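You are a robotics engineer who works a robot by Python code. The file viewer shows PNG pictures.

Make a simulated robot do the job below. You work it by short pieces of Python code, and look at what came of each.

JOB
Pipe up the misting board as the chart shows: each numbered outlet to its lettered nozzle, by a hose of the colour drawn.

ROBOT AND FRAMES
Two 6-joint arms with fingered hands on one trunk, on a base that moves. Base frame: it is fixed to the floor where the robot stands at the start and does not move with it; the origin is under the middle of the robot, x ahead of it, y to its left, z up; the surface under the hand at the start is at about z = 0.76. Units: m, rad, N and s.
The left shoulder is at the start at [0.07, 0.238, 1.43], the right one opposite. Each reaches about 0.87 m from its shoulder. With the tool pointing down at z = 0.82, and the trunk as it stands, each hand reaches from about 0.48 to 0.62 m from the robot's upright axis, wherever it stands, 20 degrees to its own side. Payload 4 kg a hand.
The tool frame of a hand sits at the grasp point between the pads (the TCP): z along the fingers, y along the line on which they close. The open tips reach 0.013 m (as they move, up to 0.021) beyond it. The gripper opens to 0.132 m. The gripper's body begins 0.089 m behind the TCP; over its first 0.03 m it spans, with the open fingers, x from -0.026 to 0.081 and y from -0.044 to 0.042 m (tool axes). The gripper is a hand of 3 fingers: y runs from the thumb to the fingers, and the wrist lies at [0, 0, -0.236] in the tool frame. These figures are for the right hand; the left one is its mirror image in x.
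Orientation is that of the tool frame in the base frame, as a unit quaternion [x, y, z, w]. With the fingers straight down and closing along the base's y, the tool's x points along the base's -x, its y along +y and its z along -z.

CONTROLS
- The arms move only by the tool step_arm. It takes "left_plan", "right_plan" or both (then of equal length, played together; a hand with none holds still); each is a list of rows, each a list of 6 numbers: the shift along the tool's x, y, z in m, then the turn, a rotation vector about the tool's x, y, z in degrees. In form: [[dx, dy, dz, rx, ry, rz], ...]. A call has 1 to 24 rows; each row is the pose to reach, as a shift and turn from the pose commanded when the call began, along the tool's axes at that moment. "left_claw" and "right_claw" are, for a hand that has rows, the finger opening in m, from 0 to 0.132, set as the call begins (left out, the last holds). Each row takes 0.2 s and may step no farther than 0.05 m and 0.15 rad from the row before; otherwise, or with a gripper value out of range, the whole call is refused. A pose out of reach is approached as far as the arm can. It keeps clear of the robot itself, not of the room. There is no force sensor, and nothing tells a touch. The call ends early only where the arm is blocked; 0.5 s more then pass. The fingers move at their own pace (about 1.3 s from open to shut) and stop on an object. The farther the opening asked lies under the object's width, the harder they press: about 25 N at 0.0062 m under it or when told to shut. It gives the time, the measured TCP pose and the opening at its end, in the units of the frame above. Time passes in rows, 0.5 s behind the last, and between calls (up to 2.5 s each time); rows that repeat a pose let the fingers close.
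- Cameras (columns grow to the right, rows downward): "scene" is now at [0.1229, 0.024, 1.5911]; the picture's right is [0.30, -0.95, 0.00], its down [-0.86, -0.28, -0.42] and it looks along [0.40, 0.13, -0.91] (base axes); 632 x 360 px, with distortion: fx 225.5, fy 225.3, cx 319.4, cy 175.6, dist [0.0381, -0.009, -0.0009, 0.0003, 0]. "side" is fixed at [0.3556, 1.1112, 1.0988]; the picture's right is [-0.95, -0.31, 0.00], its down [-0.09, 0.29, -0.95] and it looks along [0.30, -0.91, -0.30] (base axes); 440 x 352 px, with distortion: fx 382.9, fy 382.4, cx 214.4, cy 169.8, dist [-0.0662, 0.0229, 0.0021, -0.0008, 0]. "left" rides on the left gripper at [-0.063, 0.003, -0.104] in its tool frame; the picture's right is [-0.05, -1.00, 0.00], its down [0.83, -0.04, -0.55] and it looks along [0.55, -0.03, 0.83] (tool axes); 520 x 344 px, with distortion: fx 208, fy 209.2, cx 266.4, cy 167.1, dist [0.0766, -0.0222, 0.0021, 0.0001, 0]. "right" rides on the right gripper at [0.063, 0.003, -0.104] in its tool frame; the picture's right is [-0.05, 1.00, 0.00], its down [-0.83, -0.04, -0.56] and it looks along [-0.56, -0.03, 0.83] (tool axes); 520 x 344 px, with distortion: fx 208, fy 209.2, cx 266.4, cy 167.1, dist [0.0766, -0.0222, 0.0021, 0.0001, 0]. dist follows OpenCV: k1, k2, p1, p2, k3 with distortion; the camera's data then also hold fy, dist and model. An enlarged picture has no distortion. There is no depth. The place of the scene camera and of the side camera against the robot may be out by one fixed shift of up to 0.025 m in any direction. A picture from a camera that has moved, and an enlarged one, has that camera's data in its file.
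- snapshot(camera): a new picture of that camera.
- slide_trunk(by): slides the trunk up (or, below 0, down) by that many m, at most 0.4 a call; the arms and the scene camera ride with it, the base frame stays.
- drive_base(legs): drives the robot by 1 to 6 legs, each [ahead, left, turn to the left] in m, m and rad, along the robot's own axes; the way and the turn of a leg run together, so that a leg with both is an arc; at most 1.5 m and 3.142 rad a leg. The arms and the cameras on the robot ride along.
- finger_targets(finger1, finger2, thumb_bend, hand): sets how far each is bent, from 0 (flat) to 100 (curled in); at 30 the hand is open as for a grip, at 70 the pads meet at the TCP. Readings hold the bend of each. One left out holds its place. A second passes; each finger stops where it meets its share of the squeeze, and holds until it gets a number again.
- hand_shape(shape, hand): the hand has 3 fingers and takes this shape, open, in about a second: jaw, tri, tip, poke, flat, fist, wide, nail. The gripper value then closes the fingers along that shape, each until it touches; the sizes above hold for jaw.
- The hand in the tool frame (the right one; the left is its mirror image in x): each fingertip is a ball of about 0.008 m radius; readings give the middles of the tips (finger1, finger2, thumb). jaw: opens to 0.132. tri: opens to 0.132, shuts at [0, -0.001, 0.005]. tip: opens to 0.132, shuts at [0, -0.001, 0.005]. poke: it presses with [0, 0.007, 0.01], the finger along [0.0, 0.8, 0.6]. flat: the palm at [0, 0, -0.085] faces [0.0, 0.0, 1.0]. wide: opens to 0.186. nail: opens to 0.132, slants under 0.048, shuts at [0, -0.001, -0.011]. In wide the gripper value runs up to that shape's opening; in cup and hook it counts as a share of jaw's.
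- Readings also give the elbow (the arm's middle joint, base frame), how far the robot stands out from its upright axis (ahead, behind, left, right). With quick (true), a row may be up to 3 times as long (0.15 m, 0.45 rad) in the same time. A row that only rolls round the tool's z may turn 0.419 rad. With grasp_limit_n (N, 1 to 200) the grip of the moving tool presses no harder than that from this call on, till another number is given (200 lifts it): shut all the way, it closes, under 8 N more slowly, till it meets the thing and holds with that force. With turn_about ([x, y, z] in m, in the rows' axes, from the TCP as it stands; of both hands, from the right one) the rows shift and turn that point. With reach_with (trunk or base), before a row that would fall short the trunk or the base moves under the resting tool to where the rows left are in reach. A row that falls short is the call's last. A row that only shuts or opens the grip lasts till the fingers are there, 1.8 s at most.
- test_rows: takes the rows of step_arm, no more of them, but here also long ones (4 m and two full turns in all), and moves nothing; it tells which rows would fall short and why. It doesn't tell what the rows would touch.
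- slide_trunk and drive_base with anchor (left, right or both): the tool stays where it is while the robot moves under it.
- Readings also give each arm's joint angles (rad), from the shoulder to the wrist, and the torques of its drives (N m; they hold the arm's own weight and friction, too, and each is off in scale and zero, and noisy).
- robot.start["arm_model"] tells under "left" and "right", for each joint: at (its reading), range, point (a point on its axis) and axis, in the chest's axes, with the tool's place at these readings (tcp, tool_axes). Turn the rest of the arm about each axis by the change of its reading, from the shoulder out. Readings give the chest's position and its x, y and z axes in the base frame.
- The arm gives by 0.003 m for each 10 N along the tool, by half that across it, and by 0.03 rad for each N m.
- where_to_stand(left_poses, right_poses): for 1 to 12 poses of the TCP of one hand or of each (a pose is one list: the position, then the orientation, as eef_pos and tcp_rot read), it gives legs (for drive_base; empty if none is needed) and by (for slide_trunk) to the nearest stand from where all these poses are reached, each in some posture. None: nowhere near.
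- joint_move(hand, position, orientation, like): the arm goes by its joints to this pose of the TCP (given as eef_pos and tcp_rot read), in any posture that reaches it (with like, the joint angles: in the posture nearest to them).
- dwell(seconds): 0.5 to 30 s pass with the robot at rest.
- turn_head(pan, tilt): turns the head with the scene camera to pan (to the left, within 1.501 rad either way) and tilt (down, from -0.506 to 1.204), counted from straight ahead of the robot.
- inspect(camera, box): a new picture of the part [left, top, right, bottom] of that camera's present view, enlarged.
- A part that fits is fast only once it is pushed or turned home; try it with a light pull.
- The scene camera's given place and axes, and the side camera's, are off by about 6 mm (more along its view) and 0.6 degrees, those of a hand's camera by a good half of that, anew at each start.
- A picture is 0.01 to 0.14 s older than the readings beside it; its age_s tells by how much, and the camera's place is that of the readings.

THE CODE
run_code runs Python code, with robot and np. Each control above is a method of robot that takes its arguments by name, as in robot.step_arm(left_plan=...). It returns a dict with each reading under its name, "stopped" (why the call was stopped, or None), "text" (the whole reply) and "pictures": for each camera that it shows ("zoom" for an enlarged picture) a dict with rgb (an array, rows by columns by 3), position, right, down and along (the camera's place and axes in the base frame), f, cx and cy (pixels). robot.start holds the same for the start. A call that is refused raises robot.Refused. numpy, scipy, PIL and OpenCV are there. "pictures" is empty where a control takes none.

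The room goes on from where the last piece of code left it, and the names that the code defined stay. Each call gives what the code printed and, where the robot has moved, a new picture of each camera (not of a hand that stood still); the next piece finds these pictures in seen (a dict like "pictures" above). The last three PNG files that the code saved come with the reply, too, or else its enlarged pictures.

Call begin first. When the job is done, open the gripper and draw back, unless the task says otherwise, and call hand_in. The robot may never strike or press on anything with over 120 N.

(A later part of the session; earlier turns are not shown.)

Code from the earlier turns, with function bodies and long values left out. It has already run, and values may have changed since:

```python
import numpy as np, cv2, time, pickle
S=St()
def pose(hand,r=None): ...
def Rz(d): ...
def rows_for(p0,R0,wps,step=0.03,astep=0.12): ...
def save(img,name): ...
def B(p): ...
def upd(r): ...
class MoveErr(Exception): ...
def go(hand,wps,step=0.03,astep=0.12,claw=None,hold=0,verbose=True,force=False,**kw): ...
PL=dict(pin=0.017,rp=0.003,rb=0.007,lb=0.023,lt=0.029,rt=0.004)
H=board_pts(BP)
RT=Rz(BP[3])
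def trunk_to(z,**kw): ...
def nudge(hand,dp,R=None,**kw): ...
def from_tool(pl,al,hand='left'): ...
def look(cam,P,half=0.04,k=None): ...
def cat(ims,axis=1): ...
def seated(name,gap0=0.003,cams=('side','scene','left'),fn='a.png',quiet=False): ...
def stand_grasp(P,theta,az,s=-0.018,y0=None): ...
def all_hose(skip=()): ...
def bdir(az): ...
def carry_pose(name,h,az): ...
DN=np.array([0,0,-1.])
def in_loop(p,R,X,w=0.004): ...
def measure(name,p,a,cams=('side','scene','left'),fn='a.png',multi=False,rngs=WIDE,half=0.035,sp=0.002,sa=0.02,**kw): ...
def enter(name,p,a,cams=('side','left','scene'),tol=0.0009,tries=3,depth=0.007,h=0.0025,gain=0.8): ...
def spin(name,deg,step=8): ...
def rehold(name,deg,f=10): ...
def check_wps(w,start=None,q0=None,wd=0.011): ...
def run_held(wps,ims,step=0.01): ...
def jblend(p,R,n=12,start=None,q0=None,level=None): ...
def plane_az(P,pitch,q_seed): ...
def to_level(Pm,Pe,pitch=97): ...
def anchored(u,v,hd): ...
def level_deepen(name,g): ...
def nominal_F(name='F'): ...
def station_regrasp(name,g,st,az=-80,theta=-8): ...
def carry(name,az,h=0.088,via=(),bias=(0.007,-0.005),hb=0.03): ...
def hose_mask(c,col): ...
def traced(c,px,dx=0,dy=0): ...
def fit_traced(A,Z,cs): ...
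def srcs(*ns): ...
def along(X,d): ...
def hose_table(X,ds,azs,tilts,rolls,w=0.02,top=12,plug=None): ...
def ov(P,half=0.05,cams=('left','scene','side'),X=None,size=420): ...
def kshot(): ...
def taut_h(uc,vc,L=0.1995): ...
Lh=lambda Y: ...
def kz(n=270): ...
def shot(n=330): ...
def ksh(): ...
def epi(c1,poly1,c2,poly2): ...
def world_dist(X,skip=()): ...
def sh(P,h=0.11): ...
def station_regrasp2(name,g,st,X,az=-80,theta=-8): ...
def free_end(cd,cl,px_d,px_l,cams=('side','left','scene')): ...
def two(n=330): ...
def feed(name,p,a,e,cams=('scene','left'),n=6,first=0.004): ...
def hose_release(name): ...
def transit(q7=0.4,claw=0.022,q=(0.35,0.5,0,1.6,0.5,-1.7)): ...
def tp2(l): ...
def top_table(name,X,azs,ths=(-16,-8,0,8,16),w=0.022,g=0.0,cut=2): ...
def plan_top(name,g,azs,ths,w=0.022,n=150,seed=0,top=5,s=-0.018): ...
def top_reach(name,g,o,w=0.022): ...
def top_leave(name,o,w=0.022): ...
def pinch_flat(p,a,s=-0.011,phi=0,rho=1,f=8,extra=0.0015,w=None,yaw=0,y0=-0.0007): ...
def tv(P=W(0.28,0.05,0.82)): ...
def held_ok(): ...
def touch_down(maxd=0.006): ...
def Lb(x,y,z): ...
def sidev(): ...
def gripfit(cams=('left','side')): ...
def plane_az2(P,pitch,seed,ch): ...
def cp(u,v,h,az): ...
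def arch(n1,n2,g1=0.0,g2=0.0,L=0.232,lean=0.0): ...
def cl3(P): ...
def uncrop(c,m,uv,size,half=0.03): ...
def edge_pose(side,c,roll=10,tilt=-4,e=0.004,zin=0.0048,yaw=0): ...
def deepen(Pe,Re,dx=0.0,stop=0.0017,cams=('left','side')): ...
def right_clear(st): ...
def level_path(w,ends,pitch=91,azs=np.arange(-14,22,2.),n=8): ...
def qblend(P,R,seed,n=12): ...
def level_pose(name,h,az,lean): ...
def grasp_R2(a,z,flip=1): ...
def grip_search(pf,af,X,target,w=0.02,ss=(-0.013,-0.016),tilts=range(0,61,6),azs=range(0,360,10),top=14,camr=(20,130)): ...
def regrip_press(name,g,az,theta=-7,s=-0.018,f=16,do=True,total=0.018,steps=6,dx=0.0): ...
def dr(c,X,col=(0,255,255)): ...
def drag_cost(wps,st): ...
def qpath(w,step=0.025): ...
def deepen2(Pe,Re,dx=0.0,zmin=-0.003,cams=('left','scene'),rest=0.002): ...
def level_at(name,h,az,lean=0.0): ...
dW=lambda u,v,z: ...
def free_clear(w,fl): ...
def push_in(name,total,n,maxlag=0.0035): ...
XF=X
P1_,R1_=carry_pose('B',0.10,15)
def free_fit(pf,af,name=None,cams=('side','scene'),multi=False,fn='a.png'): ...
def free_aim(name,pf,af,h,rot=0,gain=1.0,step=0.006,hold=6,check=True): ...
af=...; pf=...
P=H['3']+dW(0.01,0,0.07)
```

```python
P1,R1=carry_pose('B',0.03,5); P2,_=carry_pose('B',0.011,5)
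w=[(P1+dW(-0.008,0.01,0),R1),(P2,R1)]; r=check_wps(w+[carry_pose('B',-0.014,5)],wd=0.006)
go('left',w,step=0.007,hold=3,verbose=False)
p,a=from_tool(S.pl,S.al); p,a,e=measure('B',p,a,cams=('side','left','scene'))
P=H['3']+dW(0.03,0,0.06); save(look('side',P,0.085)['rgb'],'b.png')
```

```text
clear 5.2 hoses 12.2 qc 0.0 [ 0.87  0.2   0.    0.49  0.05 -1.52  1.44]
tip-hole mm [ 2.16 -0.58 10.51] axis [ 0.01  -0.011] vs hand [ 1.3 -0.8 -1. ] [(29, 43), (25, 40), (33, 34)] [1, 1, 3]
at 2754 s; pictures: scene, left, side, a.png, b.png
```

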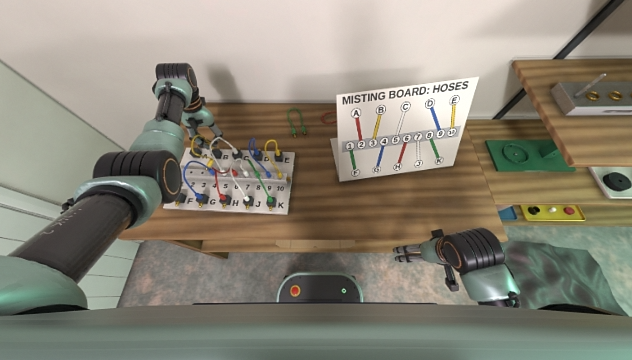

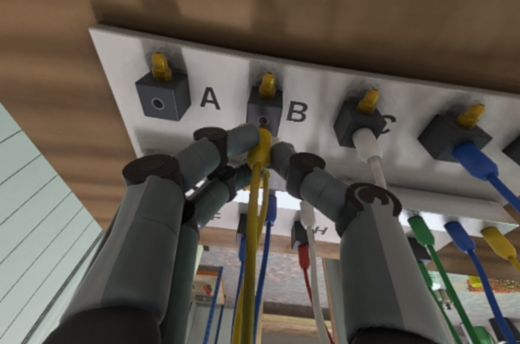

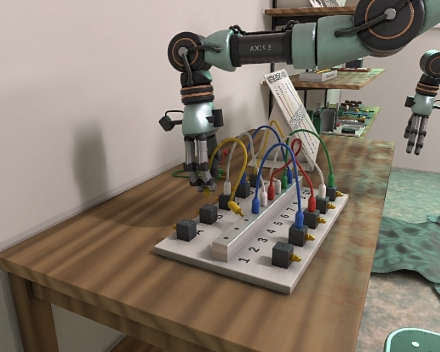

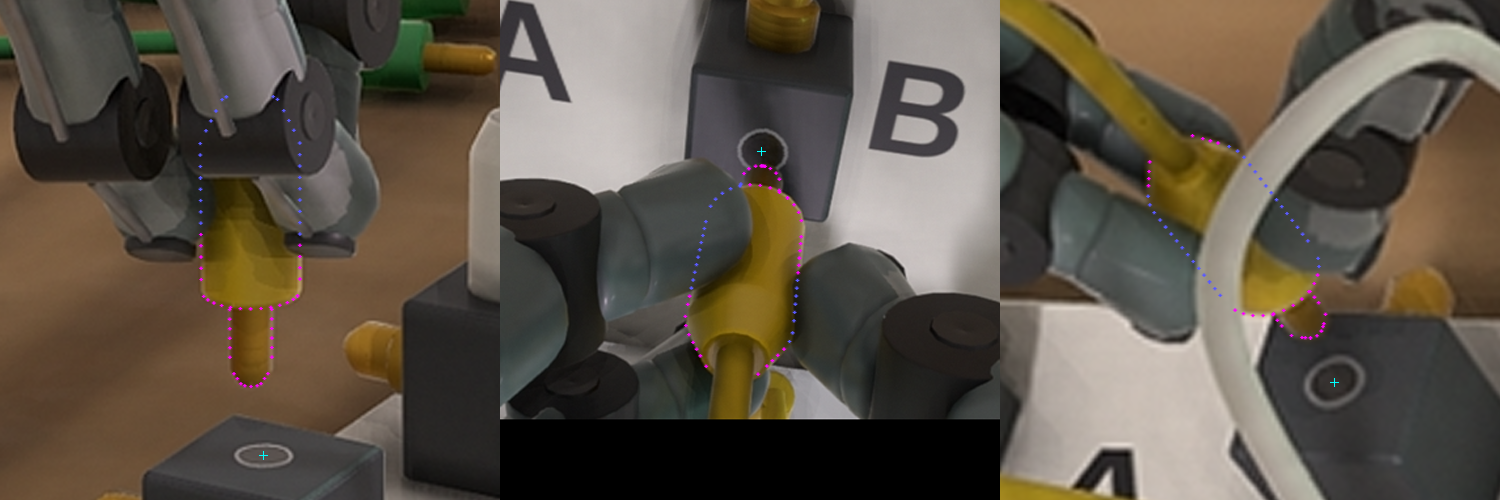

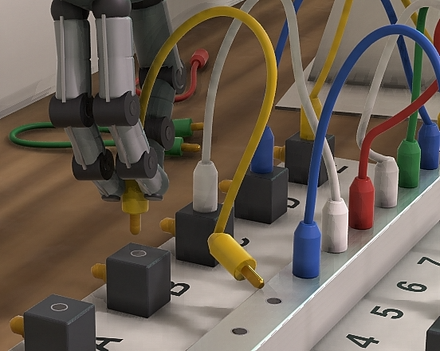

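```python
g,p,a=enter('B',p,a)
P=H['3']+dW(0.03,0,0.06); save(look('side',P,0.085)['rgb'],'b.png')
```

```text
tip-hole mm [ 0.1  -0.17  1.96] axis [ 0.014 -0.002] vs hand [ 1.9 -2.3 -0.7] [(37, 41), (29, 41), (28, 30)] [2, 1, 3]
lag change 0.6 gap by the hand 7.6 [[-12.2, 9.3, 4.6], [12.2, 6.8, 5.4], [0.9, -10.0, 4.3]]
at 2757 s; pictures: scene, left, side, a.png, b.png
```

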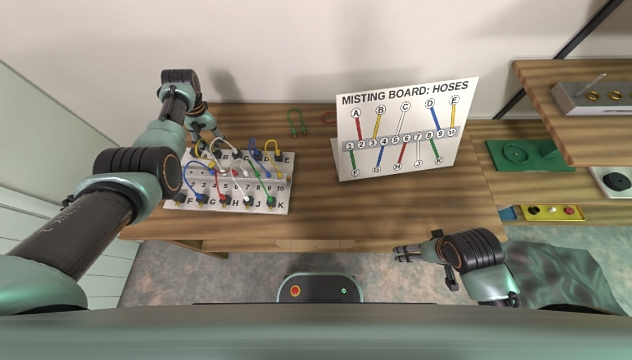

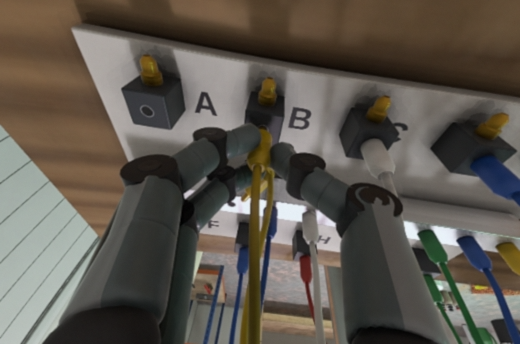

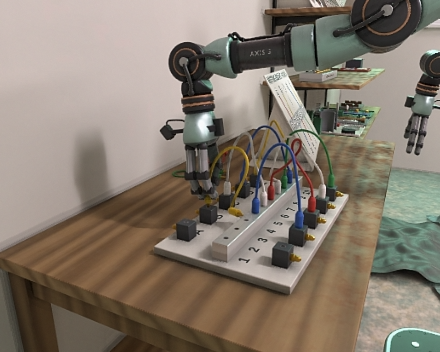

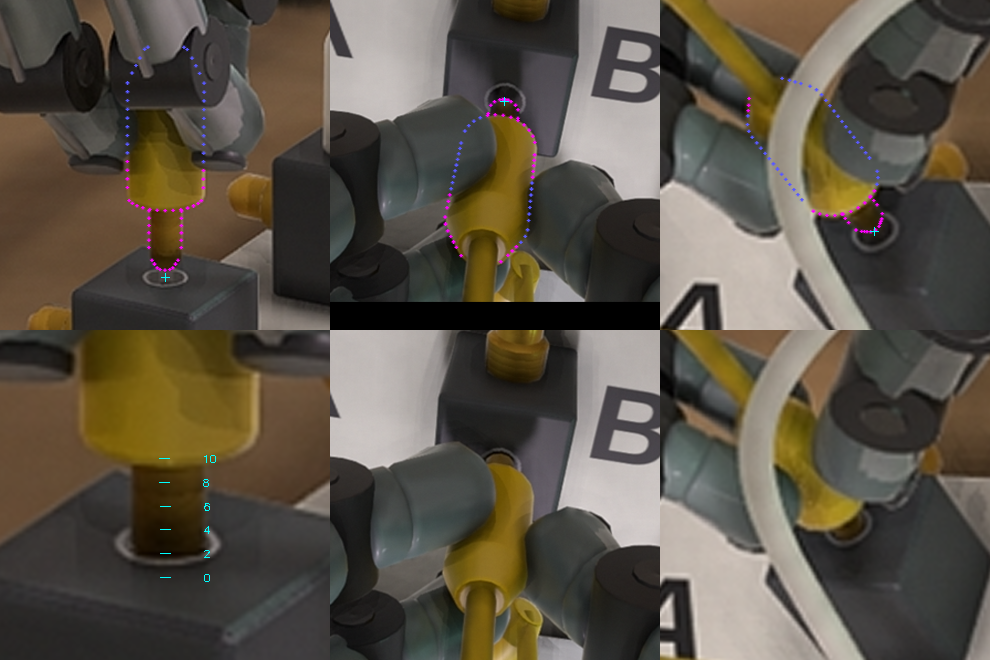

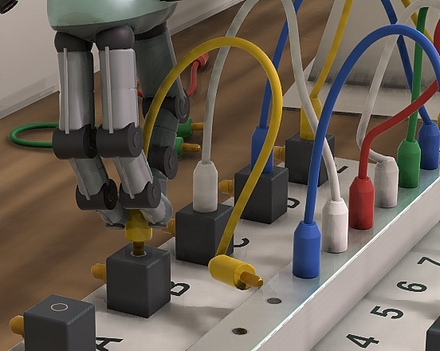

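```python
R3=Rz(-9)@R1_; offF=dW(-0.053,-0.0059,-0.060)
def hang_pose(name,h,R,off): return H[name]+[0,0,PL['pin']+h]-off-R@S.pl
pc,Rc=S.cmd['left']
nudge('left',[0,0,0.012],step=0.003,verbose=False); pc,Rc=S.cmd['left']
Pt=hang_pose('3',0.045,R3,offF)
w=[(pc+dW(-0.005,0.008,0.05),Rc),(Pt+dW(0.004,0.002,0.004),R3),(Pt,R3)]; r=check_wps(w+[(hang_pose('3',-0.014,R3,offF),R3)],wd=0.006)
ps=rows_for(pc,Rc,w,0.008,0.03)+rows_for(Pt,R3,[(hang_pose('3',0.006,R3,offF),R3)],0.0028,0.03)
print(len(ps)); go('left',ps,step=0.02,hold=6,verbose=True)
pf,af=free_fit(H['3']+[0,0,0.02],DN,'3',multi=True)
```

```text
clear 37.7 hoses 15.3 qc 50.0 [ 0.66  0.3   0.    1.02  0.16 -1.85  1.46]
30
Traceback (most recent call last):
  File "code507", line 8, in <module>
    print(len(ps)); go('left',ps,step=0.02,hold=6,verbose=True)
                    ~~^^^^^^^^^^^^^^^^^^^^^^^^^^^^^^^^^^^^^^^^^
MoveErr: left unreachable err 0.0011 margin 0.000 jump 0.04 q [ 0.6691  0.3058  0.      1.073   0.1683 -1.9066  1.4591]
at 2759 s; pictures: scene, left, side
```

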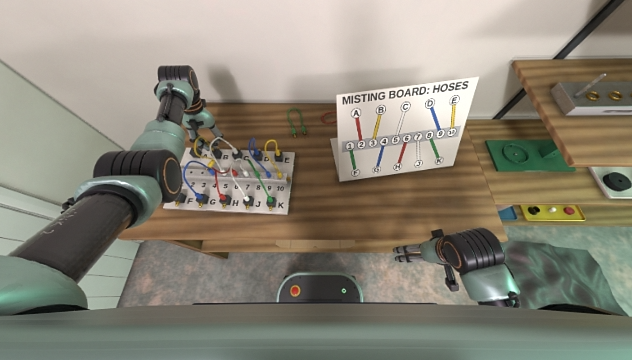

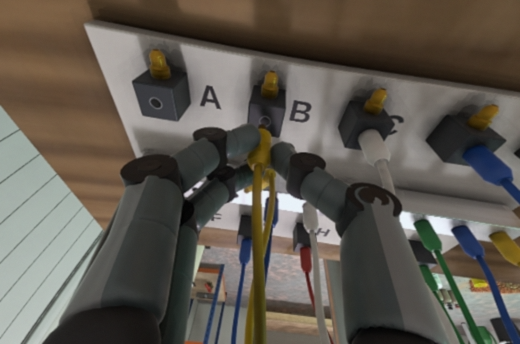

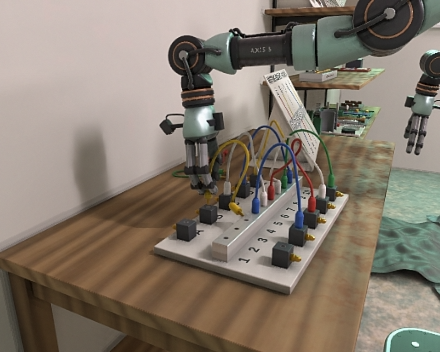

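```python
trunk_to(1.345); pc,Rc=S.cmd['left']
Pt=hang_pose('3',0.038,R3,offF)
w=[(pc+dW(-0.005,0.008,0.035),Rc),(Pt+dW(0.004,0.002,0.003),R3),(Pt,R3)]; r=check_wps(w+[(hang_pose('3',-0.014,R3,offF),R3)],wd=0.006)
ps=rows_for(pc,Rc,w,0.0085,0.03)+rows_for(Pt,R3,[(hang_pose('3',0.006,R3,offF),R3)],0.0028,0.03)
print(len(ps)); go('left',ps,step=0.02,hold=0,verbose=True); upd(robot.dwell(seconds=1))
pf,af=free_fit(H['3']+[0,0,0.02],DN,'3',multi=True)
```

```text
chest z 1.341
clear 51.3 hoses 20.4 qc 0.0 [ 0.66  0.29  0.    0.99  0.16 -1.82  1.45]
25
left B [0.0443 0.1159 0.9068] err mm [ 0.1 -1.2 -0.6] deg [0.23 0.42 0.2 ] w 0.002 q [ 0.66  0.3   0.    1.06  0.15 -1.89  1.47]
t 2766.7 free tip [-0.0084  0.1134  0.8132] axis [ 0.004 -0.011 -1.   ] free-held [-51.6  -6.3 -58.2] [(68, 70), (67, 68)] [ 1.4 -1.8  7.1]
at 2767 s; pictures: scene, right, left, side, a.png
```

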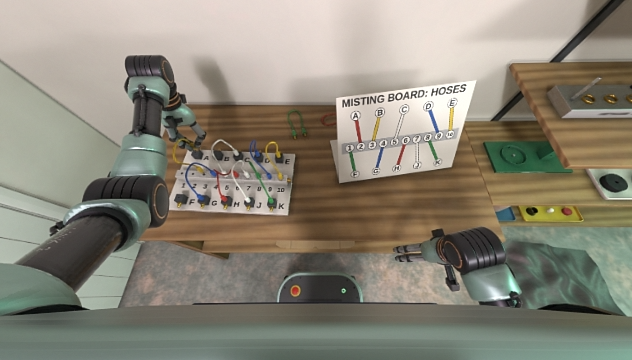

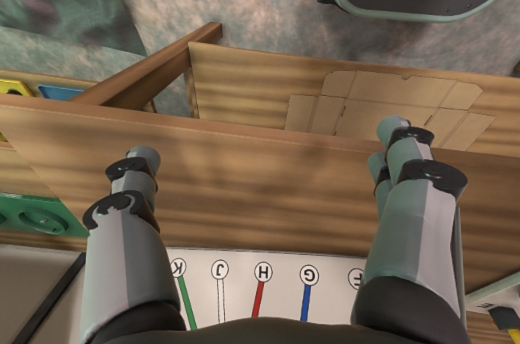

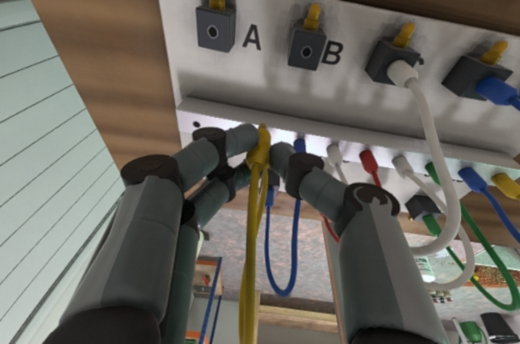

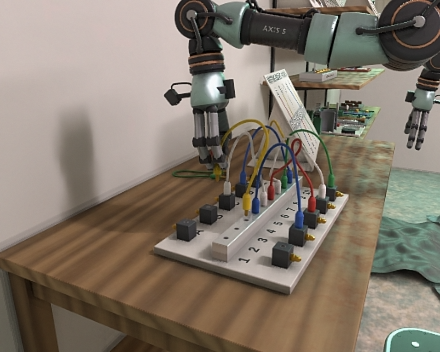

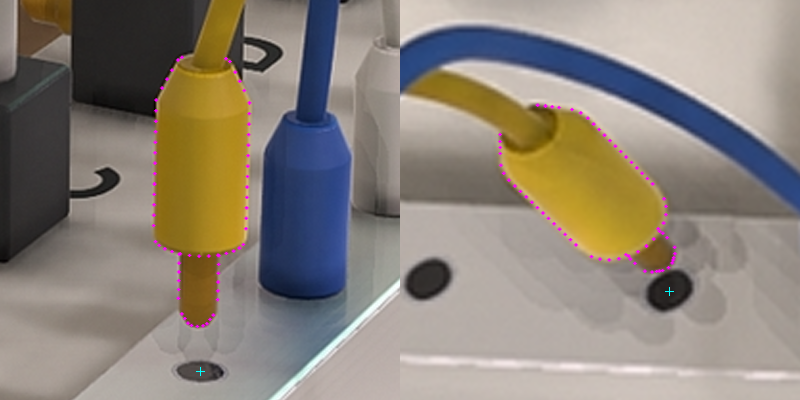

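```python
def hang_run(name,R,off,corr,h_end=-0.013,exc=(0.032,0.012,0.052),top=0.034):
    pc,Rc=S.cmd['left']; Pt=hang_pose(name,top,R,off)+corr; P0=hang_pose(name,0,R,off)+corr
    w=[(P0+dW(*exc),R)]; Pe_=hang_pose(name,h_end,R,off)+corr
    r=check_wps(w+[(Pt,R),(Pe_,R)],wd=0.006)
    if r['qc']>=50 or r['hc']<0.002: raise MoveErr('bad')
    go('left',w,step=0.014,verbose=False)
    c=look('side',H[name]+[0,0,0.05],0.06)['rgb']
    ps=rows_for(*w[0],[(Pt+dW(0.004,0.0015,0.004),R)],0.008,0.03)+[(Pt+dW(0.001,0.0004,0.002),R),(Pt,R)]+rows_for(Pt,R,[(Pe_,R)],0.0028,0.03)
    print(len(ps)); go('left',ps,step=0.02,hold=0,verbose=True); upd(robot.dwell(seconds=1)); return c
c=hang_run('3',R3,offF,dW(-0.0012,0.0017,0))
pf,af=free_fit(H['3']+[0,0,0.008],DN,'3',multi=True); save(cat([c,look('side',H['3']+[0,0,0.05],0.06)['rgb']]),'b.png')
```

```text
clear 66.4 hoses 30.9 qc 0.0 [ 0.66  0.3   0.    1.    0.16 -1.82  1.45]
24
left B [0.0432 0.1179 0.8885] err mm [ 0.2 -0.9  0.1] deg [0.35 0.43 0.3 ] w 0.0027 q [ 0.65  0.29  0.    1.01  0.15 -1.83  1.46]
t 2775.5 free tip [-0.0133  0.1172  0.8058] axis [-0.088  0.03  -0.996] free-held [-54.3  -5.4 -47.9] [(63, 70), (67, 68)] [-3.6  2.  -0.3]
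at 2776 s; pictures: scene, left, side, a.png, b.png
```

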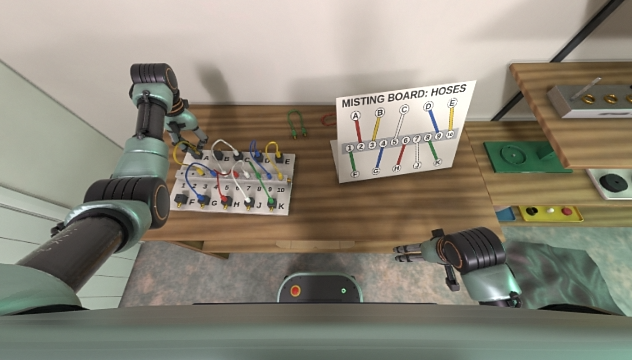

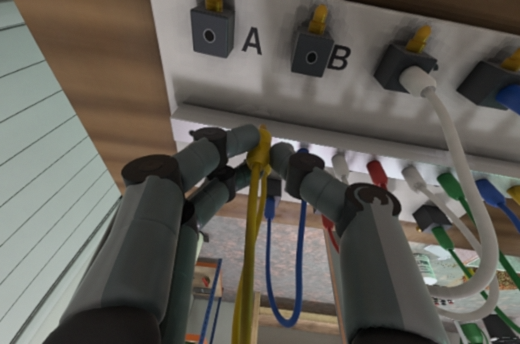

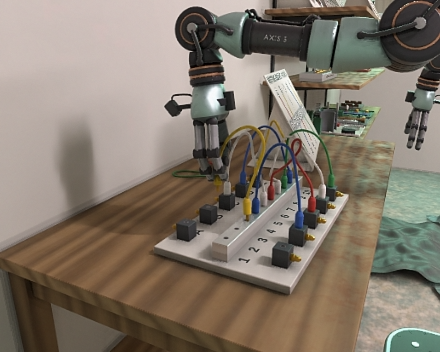

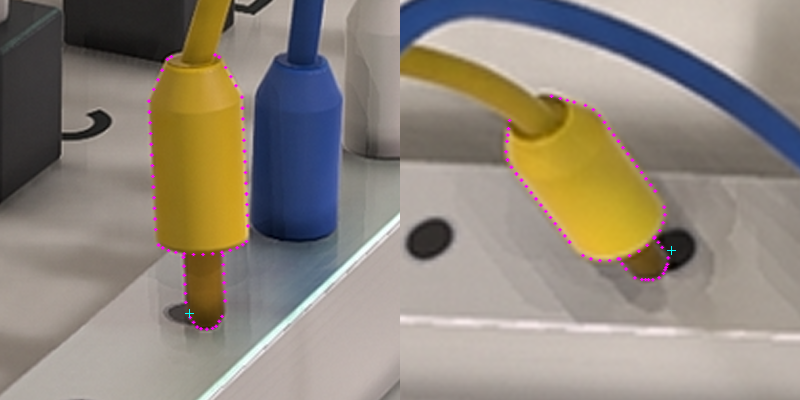

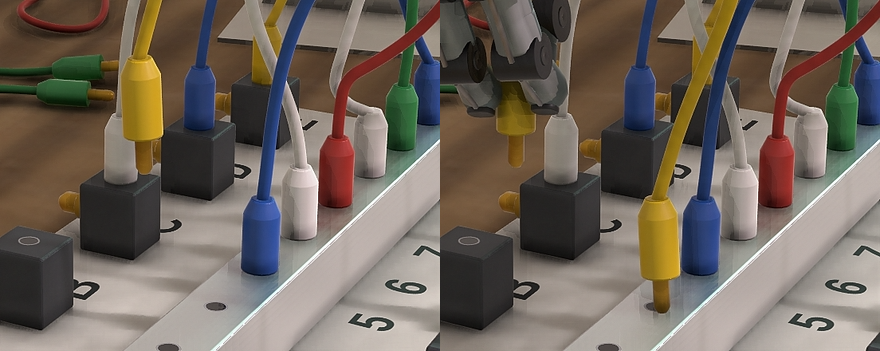

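```python
def hang_run2(name,R,off,corr,sweep,exc=(0.030,0.004,0.052),top=0.024):
    P0=hang_pose(name,0,R,off)+corr; at=lambda u,v,z:(P0+dW(u,v,z),R)
    w=[at(*exc),at(0.006,0.001,top+0.006),at(0.002,0,top+0.002),at(0,0,top)]; r=check_wps(w+[at(0,0,-0.014)],wd=0.006)
    if r['qc']>=50 or r['hc']<0.002: raise MoveErr('bad')
    ps=rows_for(*S.cmd['left'],w[:1],0.014,0.05)+rows_for(*w[0],w[1:],0.007,0.05)
    go('left',ps,step=0.03,verbose=False)
    ps=[at(0,0,z) for z in np.linspace(top,0.002,10)[1:]]+[at(u/1000,v/1000,z/1000) for u,v,z in sweep]
    go('left',ps,step=0.02,hold=0,verbose=True); upd(robot.dwell(seconds=0.5))
sw=[(0,0,0.5),(0,0,-1),(0,0,-2),(1.5,-1,-2.8),(3,-1.5,-3.5),(3,0.5,-4.2),(1,2,-4.9),(-1.5,1,-5.6),(-2,-1.5,-6.3),(0,-3,-7),(3,-2,-8),(3,0,-9),(1,0,-10.5),(0,0,-12)]
hang_run2('3',R3,offF,dW(-0.0003,0.001,0),sw)
pf,af=free_fit(H['3']+[0,0,0.010],DN,'3',multi=True); save(look('side',H['3']+[0,0,0.04],0.05)['rgb'],'b.png')
```

```text
clear 66.1 hoses 30.3 qc 0.0 [ 0.66  0.3   0.    0.99  0.16 -1.82  1.45]
left B [0.0424 0.1164 0.8893] err mm [-1.5 -1.7 -0.1] deg [0.34 0.43 0.19] w 0.0028 q [ 0.66  0.29  0.    1.01  0.15 -1.84  1.46]
t 2784.7 free tip [-0.009  0.119  0.806] axis [-0.017  0.08  -0.997] free-held [-50.2  -2.9 -48.3] [(67, 70), (30, 64)] [ 0.7  3.8 -0.1]
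at 2789 s; pictures: scene, side, a.png, b.png
```

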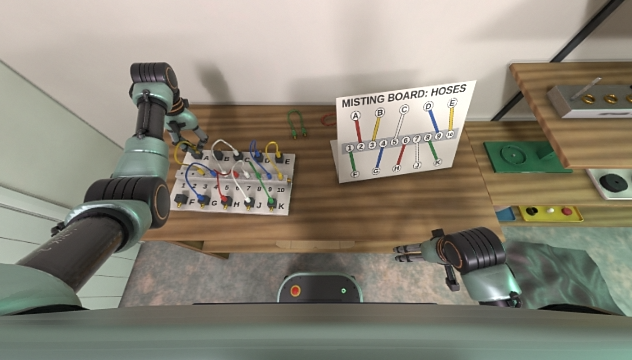

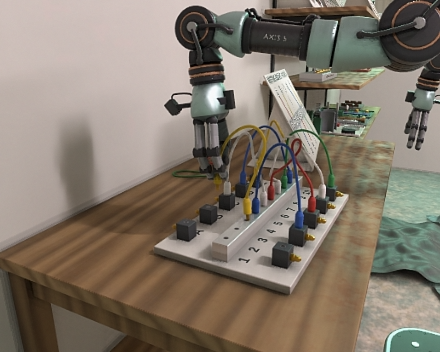

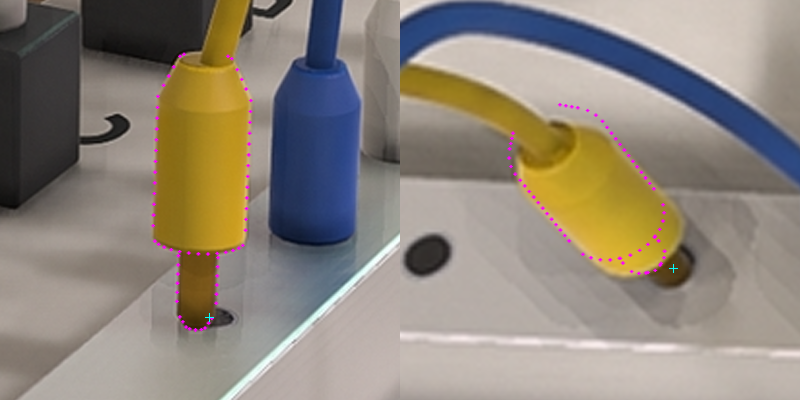

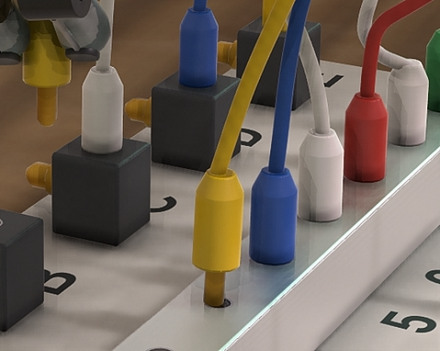

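```python
upd(robot.dwell(seconds=0.5)); pf,af=free_fit(H['3']+[0,0,0.012],DN,'3',multi=True); save(look('side',H['3']+[0,0,0.04],0.05)['rgb'],'b.png')
```

```text
t 2791.5 free tip [-0.0088  0.1113  0.8059] axis [-0.031 -0.059 -0.998] free-held [-49.8  -8.5 -48.4] [(61, 68), (65, 66)] [ 0.9 -3.9 -0.2]
at 2792 s; pictures: scene, side, a.png, b.png
```

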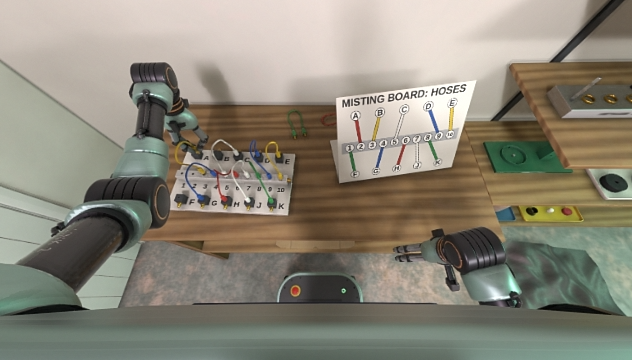

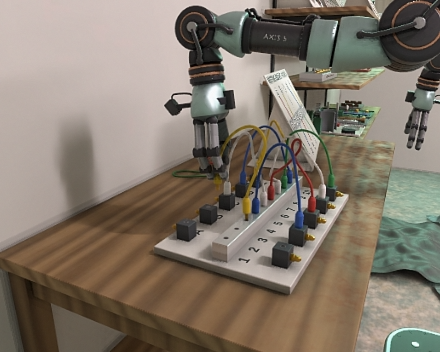

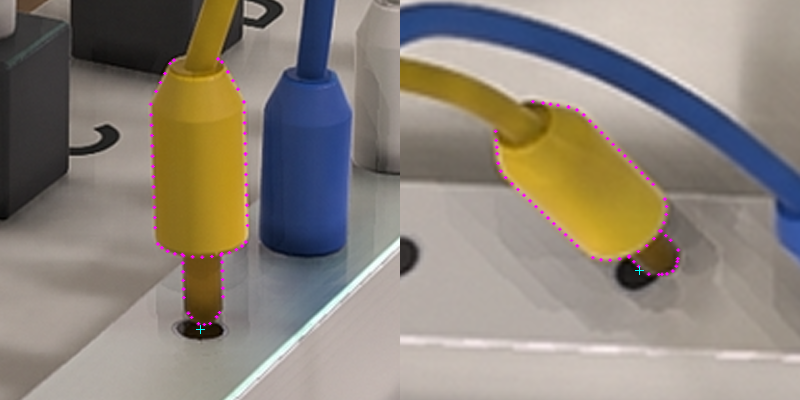

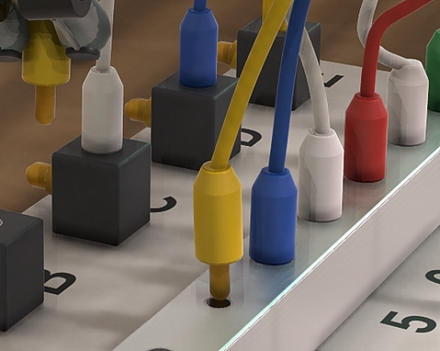

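```python
oth=all_hose(('cur',)); X3=arch('B','3',0.006,0.006); sp22=hand_spheres(0.022); sp6=hand_spheres(0.006)
print('at outlet 3 (th: clear, own, others, loop)')
for az in range(40,200,10):
    row=[]
    for th in(-36,-28,-20,-10,10,25):
        P_,R_=stand_grasp(H['3']+[0,0,0.006],th,az,s=-0.017)
        row.append((th,round(clearance(P_,R_,sp=sp22,skip=('3',))[0]*1000),round(hose_clear(P_,R_,X3[:-3],sp=sp22)*1000),round(hose_clear(P_,R_,oth,sp=sp22)*1000),sum(in_loop(P_,R_,X3))))
    print(az,row)
for hdg in(120,135,150,165):
    Xs=(XF-H['F'])@Rz(hdg+109).T+H['B']; pfs=Xs[-1]-[0,0,0.028]; print('heading',hdg,B(pfs))
    for az in range(60,190,15):
        row=[]
        for th in(-36,-28,-20,-10):
            P_,R_=stand_grasp(pfs,th,az,s=-0.017)
            row.append((th,round(clearance(P_,R_,sp=sp22)[0]*1000),round(hose_clear(P_,R_,Xs[:-3],sp=sp22)*1000),round(hose_clear(P_,R_,oth,sp=sp22)*1000),sum(in_loop(P_,R_,Xs))))
        print('  ',az,row)
```

```text
at outlet 3 (th: clear, own, others, loop)
40 [(-36, 5, 13, 16, 1), (-28, 7, 1, 17, 1), (-20, 8, -11, 17, 1), (-10, 10, -20, 16, 1), (10, 10, 7, -8, 0), (25, 8, 17, -25, 0)]
50 [(-36, 5, 16, 20, 1), (-28, 7, 9, 20, 1), (-20, 8, -5, 20, 1), (-10, 10, -17, 18, 1), (10, 12, 3, -8, 0), (25, 9, 17, -24, 0)]
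60 [(-36, 5, 16, 24, 1), (-28, 7, 16, 24, 1), (-20, 8, 2, 24, 1), (-10, 10, -13, 18, 1), (10, 12, 0, -7, 0), (25, 9, 17, -23, 0)]
70 [(-36, 6, 16, 27, 0), (-28, 7, 17, 27, 0), (-20, 8, 7, 26, 0), (-10, 10, -9, 20, 1), (10, 12, -5, -10, 0), (25, 9, 17, -22, 0)]
80 [(-36, 6, 16, 24, 0), (-28, 7, 17, 23, 0), (-20, 8, 12, 23, 0), (-10, 10, -5, 21, 0), (10, 11, -9, -12, 1), (25, 8, 16, -18, 0)]
90 [(-36, 7, 16, 21, 0), (-28, 8, 17, 20, 0), (-20, 9, 16, 19, 0), (-10, 11, -1, 19, 0), (10, 11, -13, -13, 1), (25, 8, 11, -13, 1)]
100 [(-36, 7, 16, 17, 0), (-28, 8, 17, 17, 0), (-20, 10, 18, 16, 0), (-10, 11, 3, 16, 0), (10, 10, -17, -12, 1), (25, 7, 4, -8, 1)]
110 [(-36, 8, 16, 14, 0), (-28, 9, 17, 14, 0), (-20, 9, 18, 13, 0), (-10, 8, 7, 13, 0), (10, 8, -20, -10, 1), (25, 7, -3, -9, 1)]
120 [(-36, 7, 16, 11, 0), (-28, 6, 17, 11, 0), (-20, 6, 18, 11, 0), (-10, 6, 10, 9, 0), (10, 4, -21, -8, 0), (25, 2, -12, -9, 1)]
130 [(-36, 5, 16, 9, 0), (-28, 4, 17, 8, 0), (-20, 5, 18, 7, 0), (-10, 4, 10, 4, 0), (10, 1, -19, -6, 0), (25, -2, -21, -9, 1)]
140 [(-36, 5, 16, 6, 0), (-28, 5, 17, 5, 0), (-20, 3, 17, 2, 0), (-10, 2, 9, -2, 0), (10, -2, -15, -8, 0), (25, -6, -29, -9, 1)]
150 [(-36, 4, 16, 2, 0), (-28, 3, 17, 0, 0), (-20, 2, 17, -2, 0), (-10, 1, 9, -7, 0), (10, -3, -16, -10, 0), (25, -7, -23, -7, 1)]
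160 [(-36, 4, 16, -3, 0), (-28, 3, 16, -4, 0), (-20, 2, 17, -7, 0), (-10, 1, 9, -12, 0), (10, -2, -16, -11, 0), (25, -4, -28, -10, 0)]
170 [(-36, 3, 16, -15, 0), (-28, 3, 16, -11, 0), (-20, 3, 17, -11, 0), (-10, 3, 10, -9, 0), (10, 1, -15, -9, 0), (25, 0, -24, -9, 1)]
180 [(-36, 2, 16, -26, 0), (-28, 2, 16, -18, 0), (-20, 3, 17, -15, 0), (-10, 3, 11, -12, 0), (10, 4, -15, -11, 0), (25, 4, -28, -7, 2)]
190 [(-36, -4, 16, -22, 0), (-28, -3, 16, -25, 0), (-20, -2, 17, -22, 0), (-10, 0, 12, -13, 0), (10, 1, -17, -8, 0), (25, 3, -26, -3, 2)]
heading 120 [0.0503 0.1395 0.7905]
   60 [(-36, 14, 8, 67, 0), (-28, 14, -4, 67, 0), (-20, 15, -10, 66, 0), (-10, 14, -25, 64, 0)]
   75 [(-36, 10, 7, 63, 0), (-28, 12, -5, 62, 0), (-20, 13, -12, 59, 0), (-10, 13, -27, 57, 0)]
   90 [(-36, 5, 8, 57, 0), (-28, 6, -3, 55, 0), (-20, 7, -11, 53, 0), (-10, 8, -25, 48, 0)]
   105 [(-36, 1, 12, 51, 0), (-28, 1, 1, 48, 0), (-20, 2, -8, 45, 0), (-10, 3, -21, 39, 0)]
   120 [(-36, -2, 16, 44, 0), (-28, -2, 5, 40, 0), (-20, -2, -5, 36, 0), (-10, -2, -19, 33, 0)]
   135 [(-36, -4, 18, 34, 0), (-28, -5, 9, 32, 0), (-20, -5, -2, 32, 0), (-10, -5, -17, 33, 0)]
   150 [(-36, -3, 17, 28, 0), (-28, -2, 13, 28, 0), (-20, -2, 0, 28, 0), (-10, -2, -13, 29, 0)]
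   165 [(-36, 3, 16, 19, 0), (-28, 3, 16, 21, 0), (-20, 3, 1, 24, 0), (-10, 4, -9, 29, 0)]
   180 [(-36, 8, 16, 9, 1), (-28, 9, 16, 12, 1), (-20, 9, 3, 22, 1), (-10, 7, -8, 34, 1)]
heading 135 [0.0389 0.1309 0.7905]
   60 [(-36, 7, 11, 54, 0), (-28, 8, -2, 54, 0), (-20, 7, -11, 54, 0), (-10, 6, -22, 52, 0)]
   75 [(-36, 1, 8, 50, 0), (-28, 3, -4, 49, 0), (-20, 4, -10, 47, 0), (-10, 6, -25, 45, 0)]
   90 [(-36, -3, 7, 44, 0), (-28, 0, -5, 42, 0), (-20, 2, -12, 40, 0), (-10, 4, -27, 36, 0)]
   105 [(-36, -4, 8, 38, 0), (-28, -2, -3, 36, 0), (-20, 0, -11, 33, 0), (-10, 2, -25, 26, 0)]
   120 [(-36, -4, 12, 31, 0), (-28, -2, 1, 28, 0), (-20, -1, -8, 24, 0), (-10, 2, -21, 20, 0)]
   135 [(-36, -4, 16, 22, 0), (-28, -1, 5, 19, 0), (-20, 0, -5, 18, 0), (-10, 3, -19, 19, 0)]
   150 [(-36, -2, 18, 15, 0), (-28, 0, 9, 16, 0), (-20, 3, -2, 16, 0), (-10, 5, -17, 16, 0)]
   165 [(-36, 2, 17, 7, 0), (-28, 4, 13, 8, 0), (-20, 7, 0, 10, 0), (-10, 9, -13, 14, 0)]
   180 [(-36, 1, 16, 1, 0), (-28, 7, 16, 1, 0), (-20, 10, 1, 9, 0), (-10, 9, -9, 21, 0)]
heading 150 [0.0302 0.1197 0.7905]
   60 [(-36, 0, 12, 41, 0), (-28, 1, 0, 41, 0), (-20, 1, -11, 40, 0), (-10, 0, -22, 39, 1)]
   75 [(-36, -4, 11, 37, 0), (-28, -3, -2, 36, 0), (-20, -1, -11, 34, 0), (-10, 1, -22, 31, 0)]
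   90 [(-36, -7, 8, 31, 0), (-28, -5, -4, 29, 0), (-20, -3, -10, 27, 0), (-10, -1, -25, 23, 0)]
   105 [(-36, -7, 7, 24, 0), (-28, -6, -5, 23, 0), (-20, -5, -12, 19, 0), (-10, -3, -27, 13, 0)]
   120 [(-36, -7, 8, 18, 0), (-28, -6, -3, 15, 0), (-20, -6, -11, 10, 0), (-10, -4, -25, 5, 0)]
   135 [(-36, -7, 12, 9, 0), (-28, -5, 1, 6, 0), (-20, -5, -8, 4, 0), (-10, -3, -21, 5, 0)]
   150 [(-36, -7, 16, 0, 0), (-28, -5, 5, 2, 0), (-20, -3, -5, 4, 0), (-10, -1, -19, 2, 0)]
   165 [(-36, -6, 18, -4, 0), (-28, -4, 9, -6, 0), (-20, -1, -2, -4, 0), (-10, 2, -17, 1, 0)]
   180 [(-36, -7, 17, -12, 0), (-28, -2, 13, -11, 0), (-20, 3, 0, -5, 0), (-10, 7, -13, 9, 0)]
heading 165 [0.0247 0.1066 0.7905]
   60 [(-36, -3, 0, 29, 0), (-28, -2, -5, 28, 1), (-20, -3, -11, 27, 1), (-10, -4, -21, 26, 2)]
   75 [(-36, -7, 12, 24, 0), (-28, -5, 0, 22, 0), (-20, -4, -11, 20, 0), (-10, -3, -22, 18, 1)]
   90 [(-36, -9, 11, 17, 0), (-28, -8, -2, 15, 0), (-20, -7, -11, 13, 0), (-10, -5, -22, 9, 0)]
   105 [(-36, -11, 8, 11, 0), (-28, -9, -4, 9, 0), (-20, -7, -10, 5, 0), (-10, -5, -25, 0, 0)]
   120 [(-36, -11, 7, 4, 0), (-28, -9, -5, 1, 0), (-20, -7, -12, -3, 0), (-10, -5, -27, -8, 0)]
   135 [(-36, -10, 8, -4, 0), (-28, -9, -3, -8, 0), (-20, -7, -11, -8, 0), (-10, -5, -25, -1, 0)]
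   150 [(-36, -8, 12, -11, 0), (-28, -8, 1, -8, 0), (-20, -8, -8, -6, 0), (-10, -8, -21, -12, 0)]
   165 [(-36, -14, 16, -13, 0), (-28, -12, 5, -12, 0), (-20, -9, -5, -12, 0), (-10, -5, -19, -5, 0)]
   180 [(-36, -6, 18, -16, 0), (-28, -4, 9, -21, 0), (-20, 0, -2, -19, 0), (-10, 2, -17, 0, 0)]
at 2792 s; pictures: none, as the robot has not moved
```

```python
for az in(-35,-42,-50,-58):
    P_,R_=carry_pose('B',-0.008,az); print(az,round(hose_clear(P_,R_,oth,0.006)*1000,1),round(hose_clear(P_,R_,oth,0.022)*1000,1),round(hose_clear(P_+bdir(az)*0.04+[0,0,0.03],R_,oth,0.022)*1000,1))
azB=-45
P0,RB=carry_pose('B',0.078,azB); P1,_=carry_pose('B',0.028,azB); P2,_=carry_pose('B',0.011,azB); off=dW(0.004,0.008,0)
pc,Rc=S.cmd['left']
w=[(pc+dW(0.022,0.012,0.042),Rc),(P0+dW(0.008,0.02,0),RB),(P0+off-[0,0,0.015],RB)]; w2=[(P1+off,RB),(P2,RB)]
r=check_wps(w+w2+[carry_pose('B',-0.014,azB)],wd=0.006)
```

```text
-35 7.2 6.2 10.1
-42 9.8 9.1 2.8
-50 10.0 10.0 -6.0
-58 9.4 9.4 -10.7
clear 5.6 hoses 8.5 qc 0.0 [ 0.68  0.17  0.    0.8  -0.02 -1.53  0.62]
at 2792 s; pictures: none, as the robot has not moved
```

```python
azB=-42
P0,RB=carry_pose('B',0.078,azB); P1,_=carry_pose('B',0.028,azB); P2,_=carry_pose('B',0.011,azB); off=dW(0.004,0.010,0)
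w=[(pc+dW(0.022,0.012,0.042),Rc),(P0+dW(0.008,0.02,0),RB),(P0+off-[0,0,0.015],RB)]; w2=[(P1+off,RB),(P2,RB)]
go('left',w,step=0.012,astep=0.07,verbose=False); go('left',w2,step=0.004,hold=3,verbose=False)
p,a=from_tool(S.pl,S.al); p,a,e=measure('B',p,a,cams=('side','left','scene'))
P=H['B']+dW(-0.03,0.03,0.04); save(cat([look('side',P,0.085)['rgb'],look('scene',P,0.085)['rgb'][:351]]),'b.png')
```

```text
tip-hole mm [-0.29 -2.38 11.03] axis [-0.004 -0.014] vs hand [-0.9 -1.9 -0.3] [(45, 49), (35, 40), (6, 16)] [1, 1, 4]
at 2800 s; pictures: scene, left, side, a.png, b.png
```

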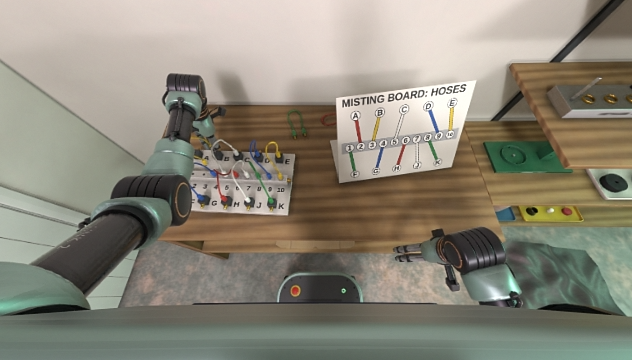

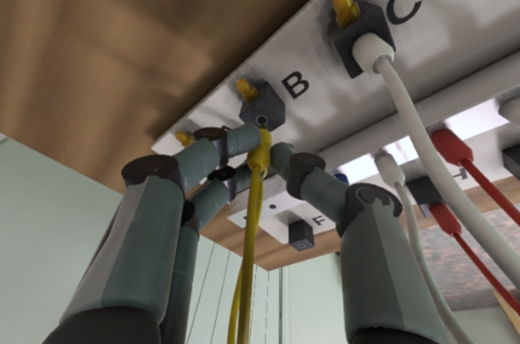

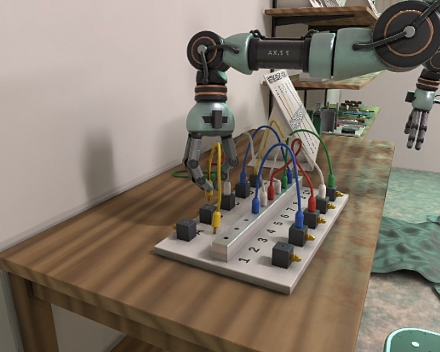

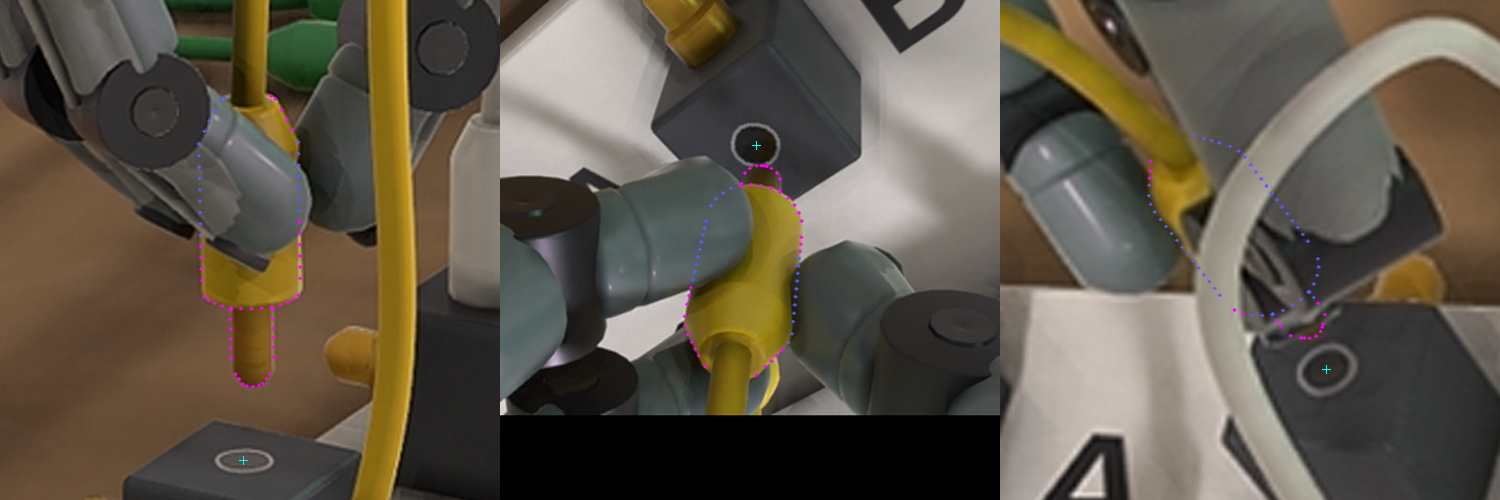

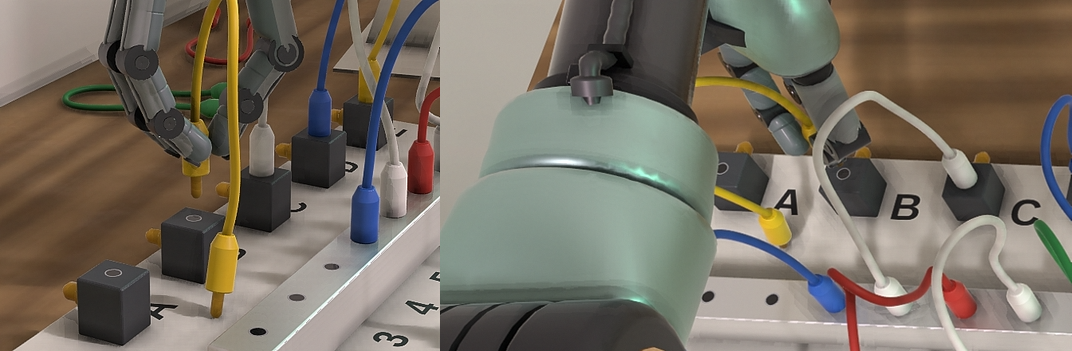

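```python
g,p,a=enter('B',p,a,depth=0.008)
save(look('side',P,0.085)['rgb'],'b.png')
```

```text
tip-hole mm [ 0.03 -0.5   1.41] axis [-0.003  0.004] vs hand [-0.3 -2.3  0.7] [(36, 48), (33, 37), (0, 15)] [2, 1, 1]
lag change 4.8 gap by the hand 10.8 [[-11.5, 10.5, 5.2], [12.5, 5.9, 5.9], [-0.2, -9.6, 4.1]]
at 2803 s; pictures: scene, left, side, a.png, b.png
```

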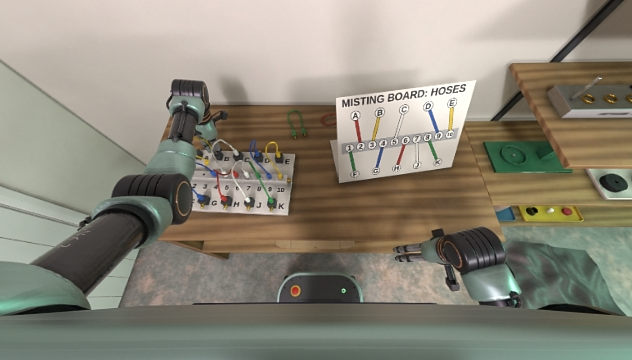

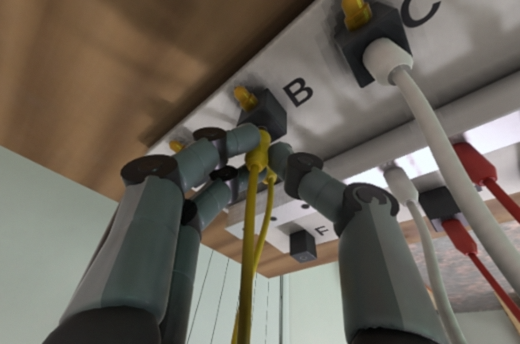

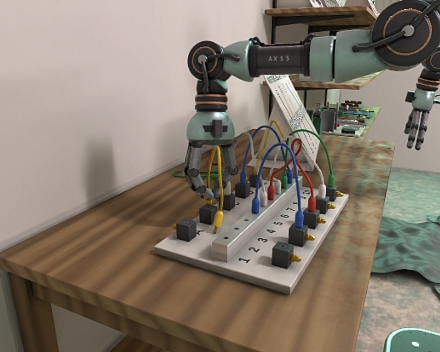

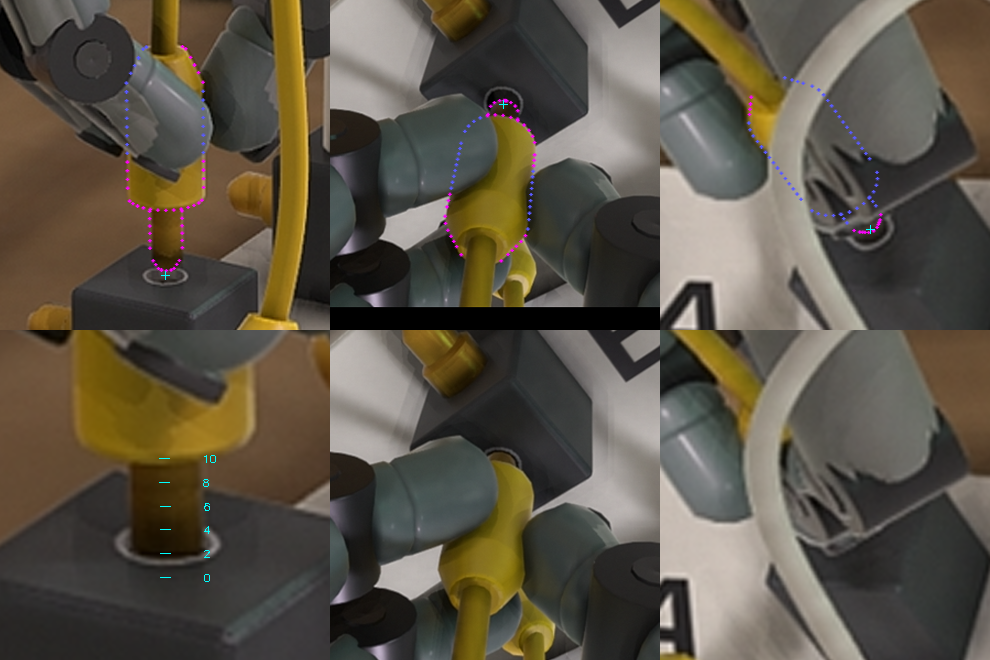

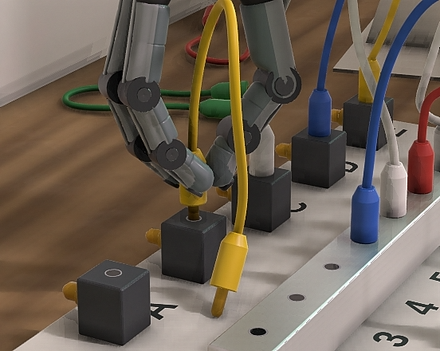

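```python
print((pose('left')[0]-S.cmd['left'][0])@RT*1000)
g,p,a=seated('B',0.010,cams=('side','left','scene'),fn='a.png'); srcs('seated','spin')
```

```text
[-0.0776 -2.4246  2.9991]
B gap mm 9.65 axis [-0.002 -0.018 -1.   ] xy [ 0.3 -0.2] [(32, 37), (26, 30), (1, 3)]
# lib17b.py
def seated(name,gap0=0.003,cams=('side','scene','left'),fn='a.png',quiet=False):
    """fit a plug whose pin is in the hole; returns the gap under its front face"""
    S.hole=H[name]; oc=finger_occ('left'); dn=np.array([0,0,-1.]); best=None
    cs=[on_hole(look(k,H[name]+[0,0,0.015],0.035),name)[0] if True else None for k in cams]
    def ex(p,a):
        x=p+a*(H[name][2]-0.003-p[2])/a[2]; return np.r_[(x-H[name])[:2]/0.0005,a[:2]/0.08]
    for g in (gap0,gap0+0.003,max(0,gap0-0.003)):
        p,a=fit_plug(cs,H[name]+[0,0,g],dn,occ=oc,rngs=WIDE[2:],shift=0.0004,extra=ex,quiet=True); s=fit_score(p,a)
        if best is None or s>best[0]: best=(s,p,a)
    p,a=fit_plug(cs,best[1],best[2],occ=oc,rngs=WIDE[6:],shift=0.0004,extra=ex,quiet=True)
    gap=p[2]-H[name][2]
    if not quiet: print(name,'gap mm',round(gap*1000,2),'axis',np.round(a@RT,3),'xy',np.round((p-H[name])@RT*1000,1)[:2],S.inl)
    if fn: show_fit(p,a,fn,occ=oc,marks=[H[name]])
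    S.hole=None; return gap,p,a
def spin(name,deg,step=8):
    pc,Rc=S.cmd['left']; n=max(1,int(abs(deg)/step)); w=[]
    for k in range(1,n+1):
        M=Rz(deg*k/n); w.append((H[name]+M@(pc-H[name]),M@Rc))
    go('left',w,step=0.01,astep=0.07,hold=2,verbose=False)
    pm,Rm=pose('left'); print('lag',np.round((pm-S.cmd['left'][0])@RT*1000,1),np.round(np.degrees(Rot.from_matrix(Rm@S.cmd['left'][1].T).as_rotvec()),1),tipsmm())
at 2803 s; pictures: a.png
```

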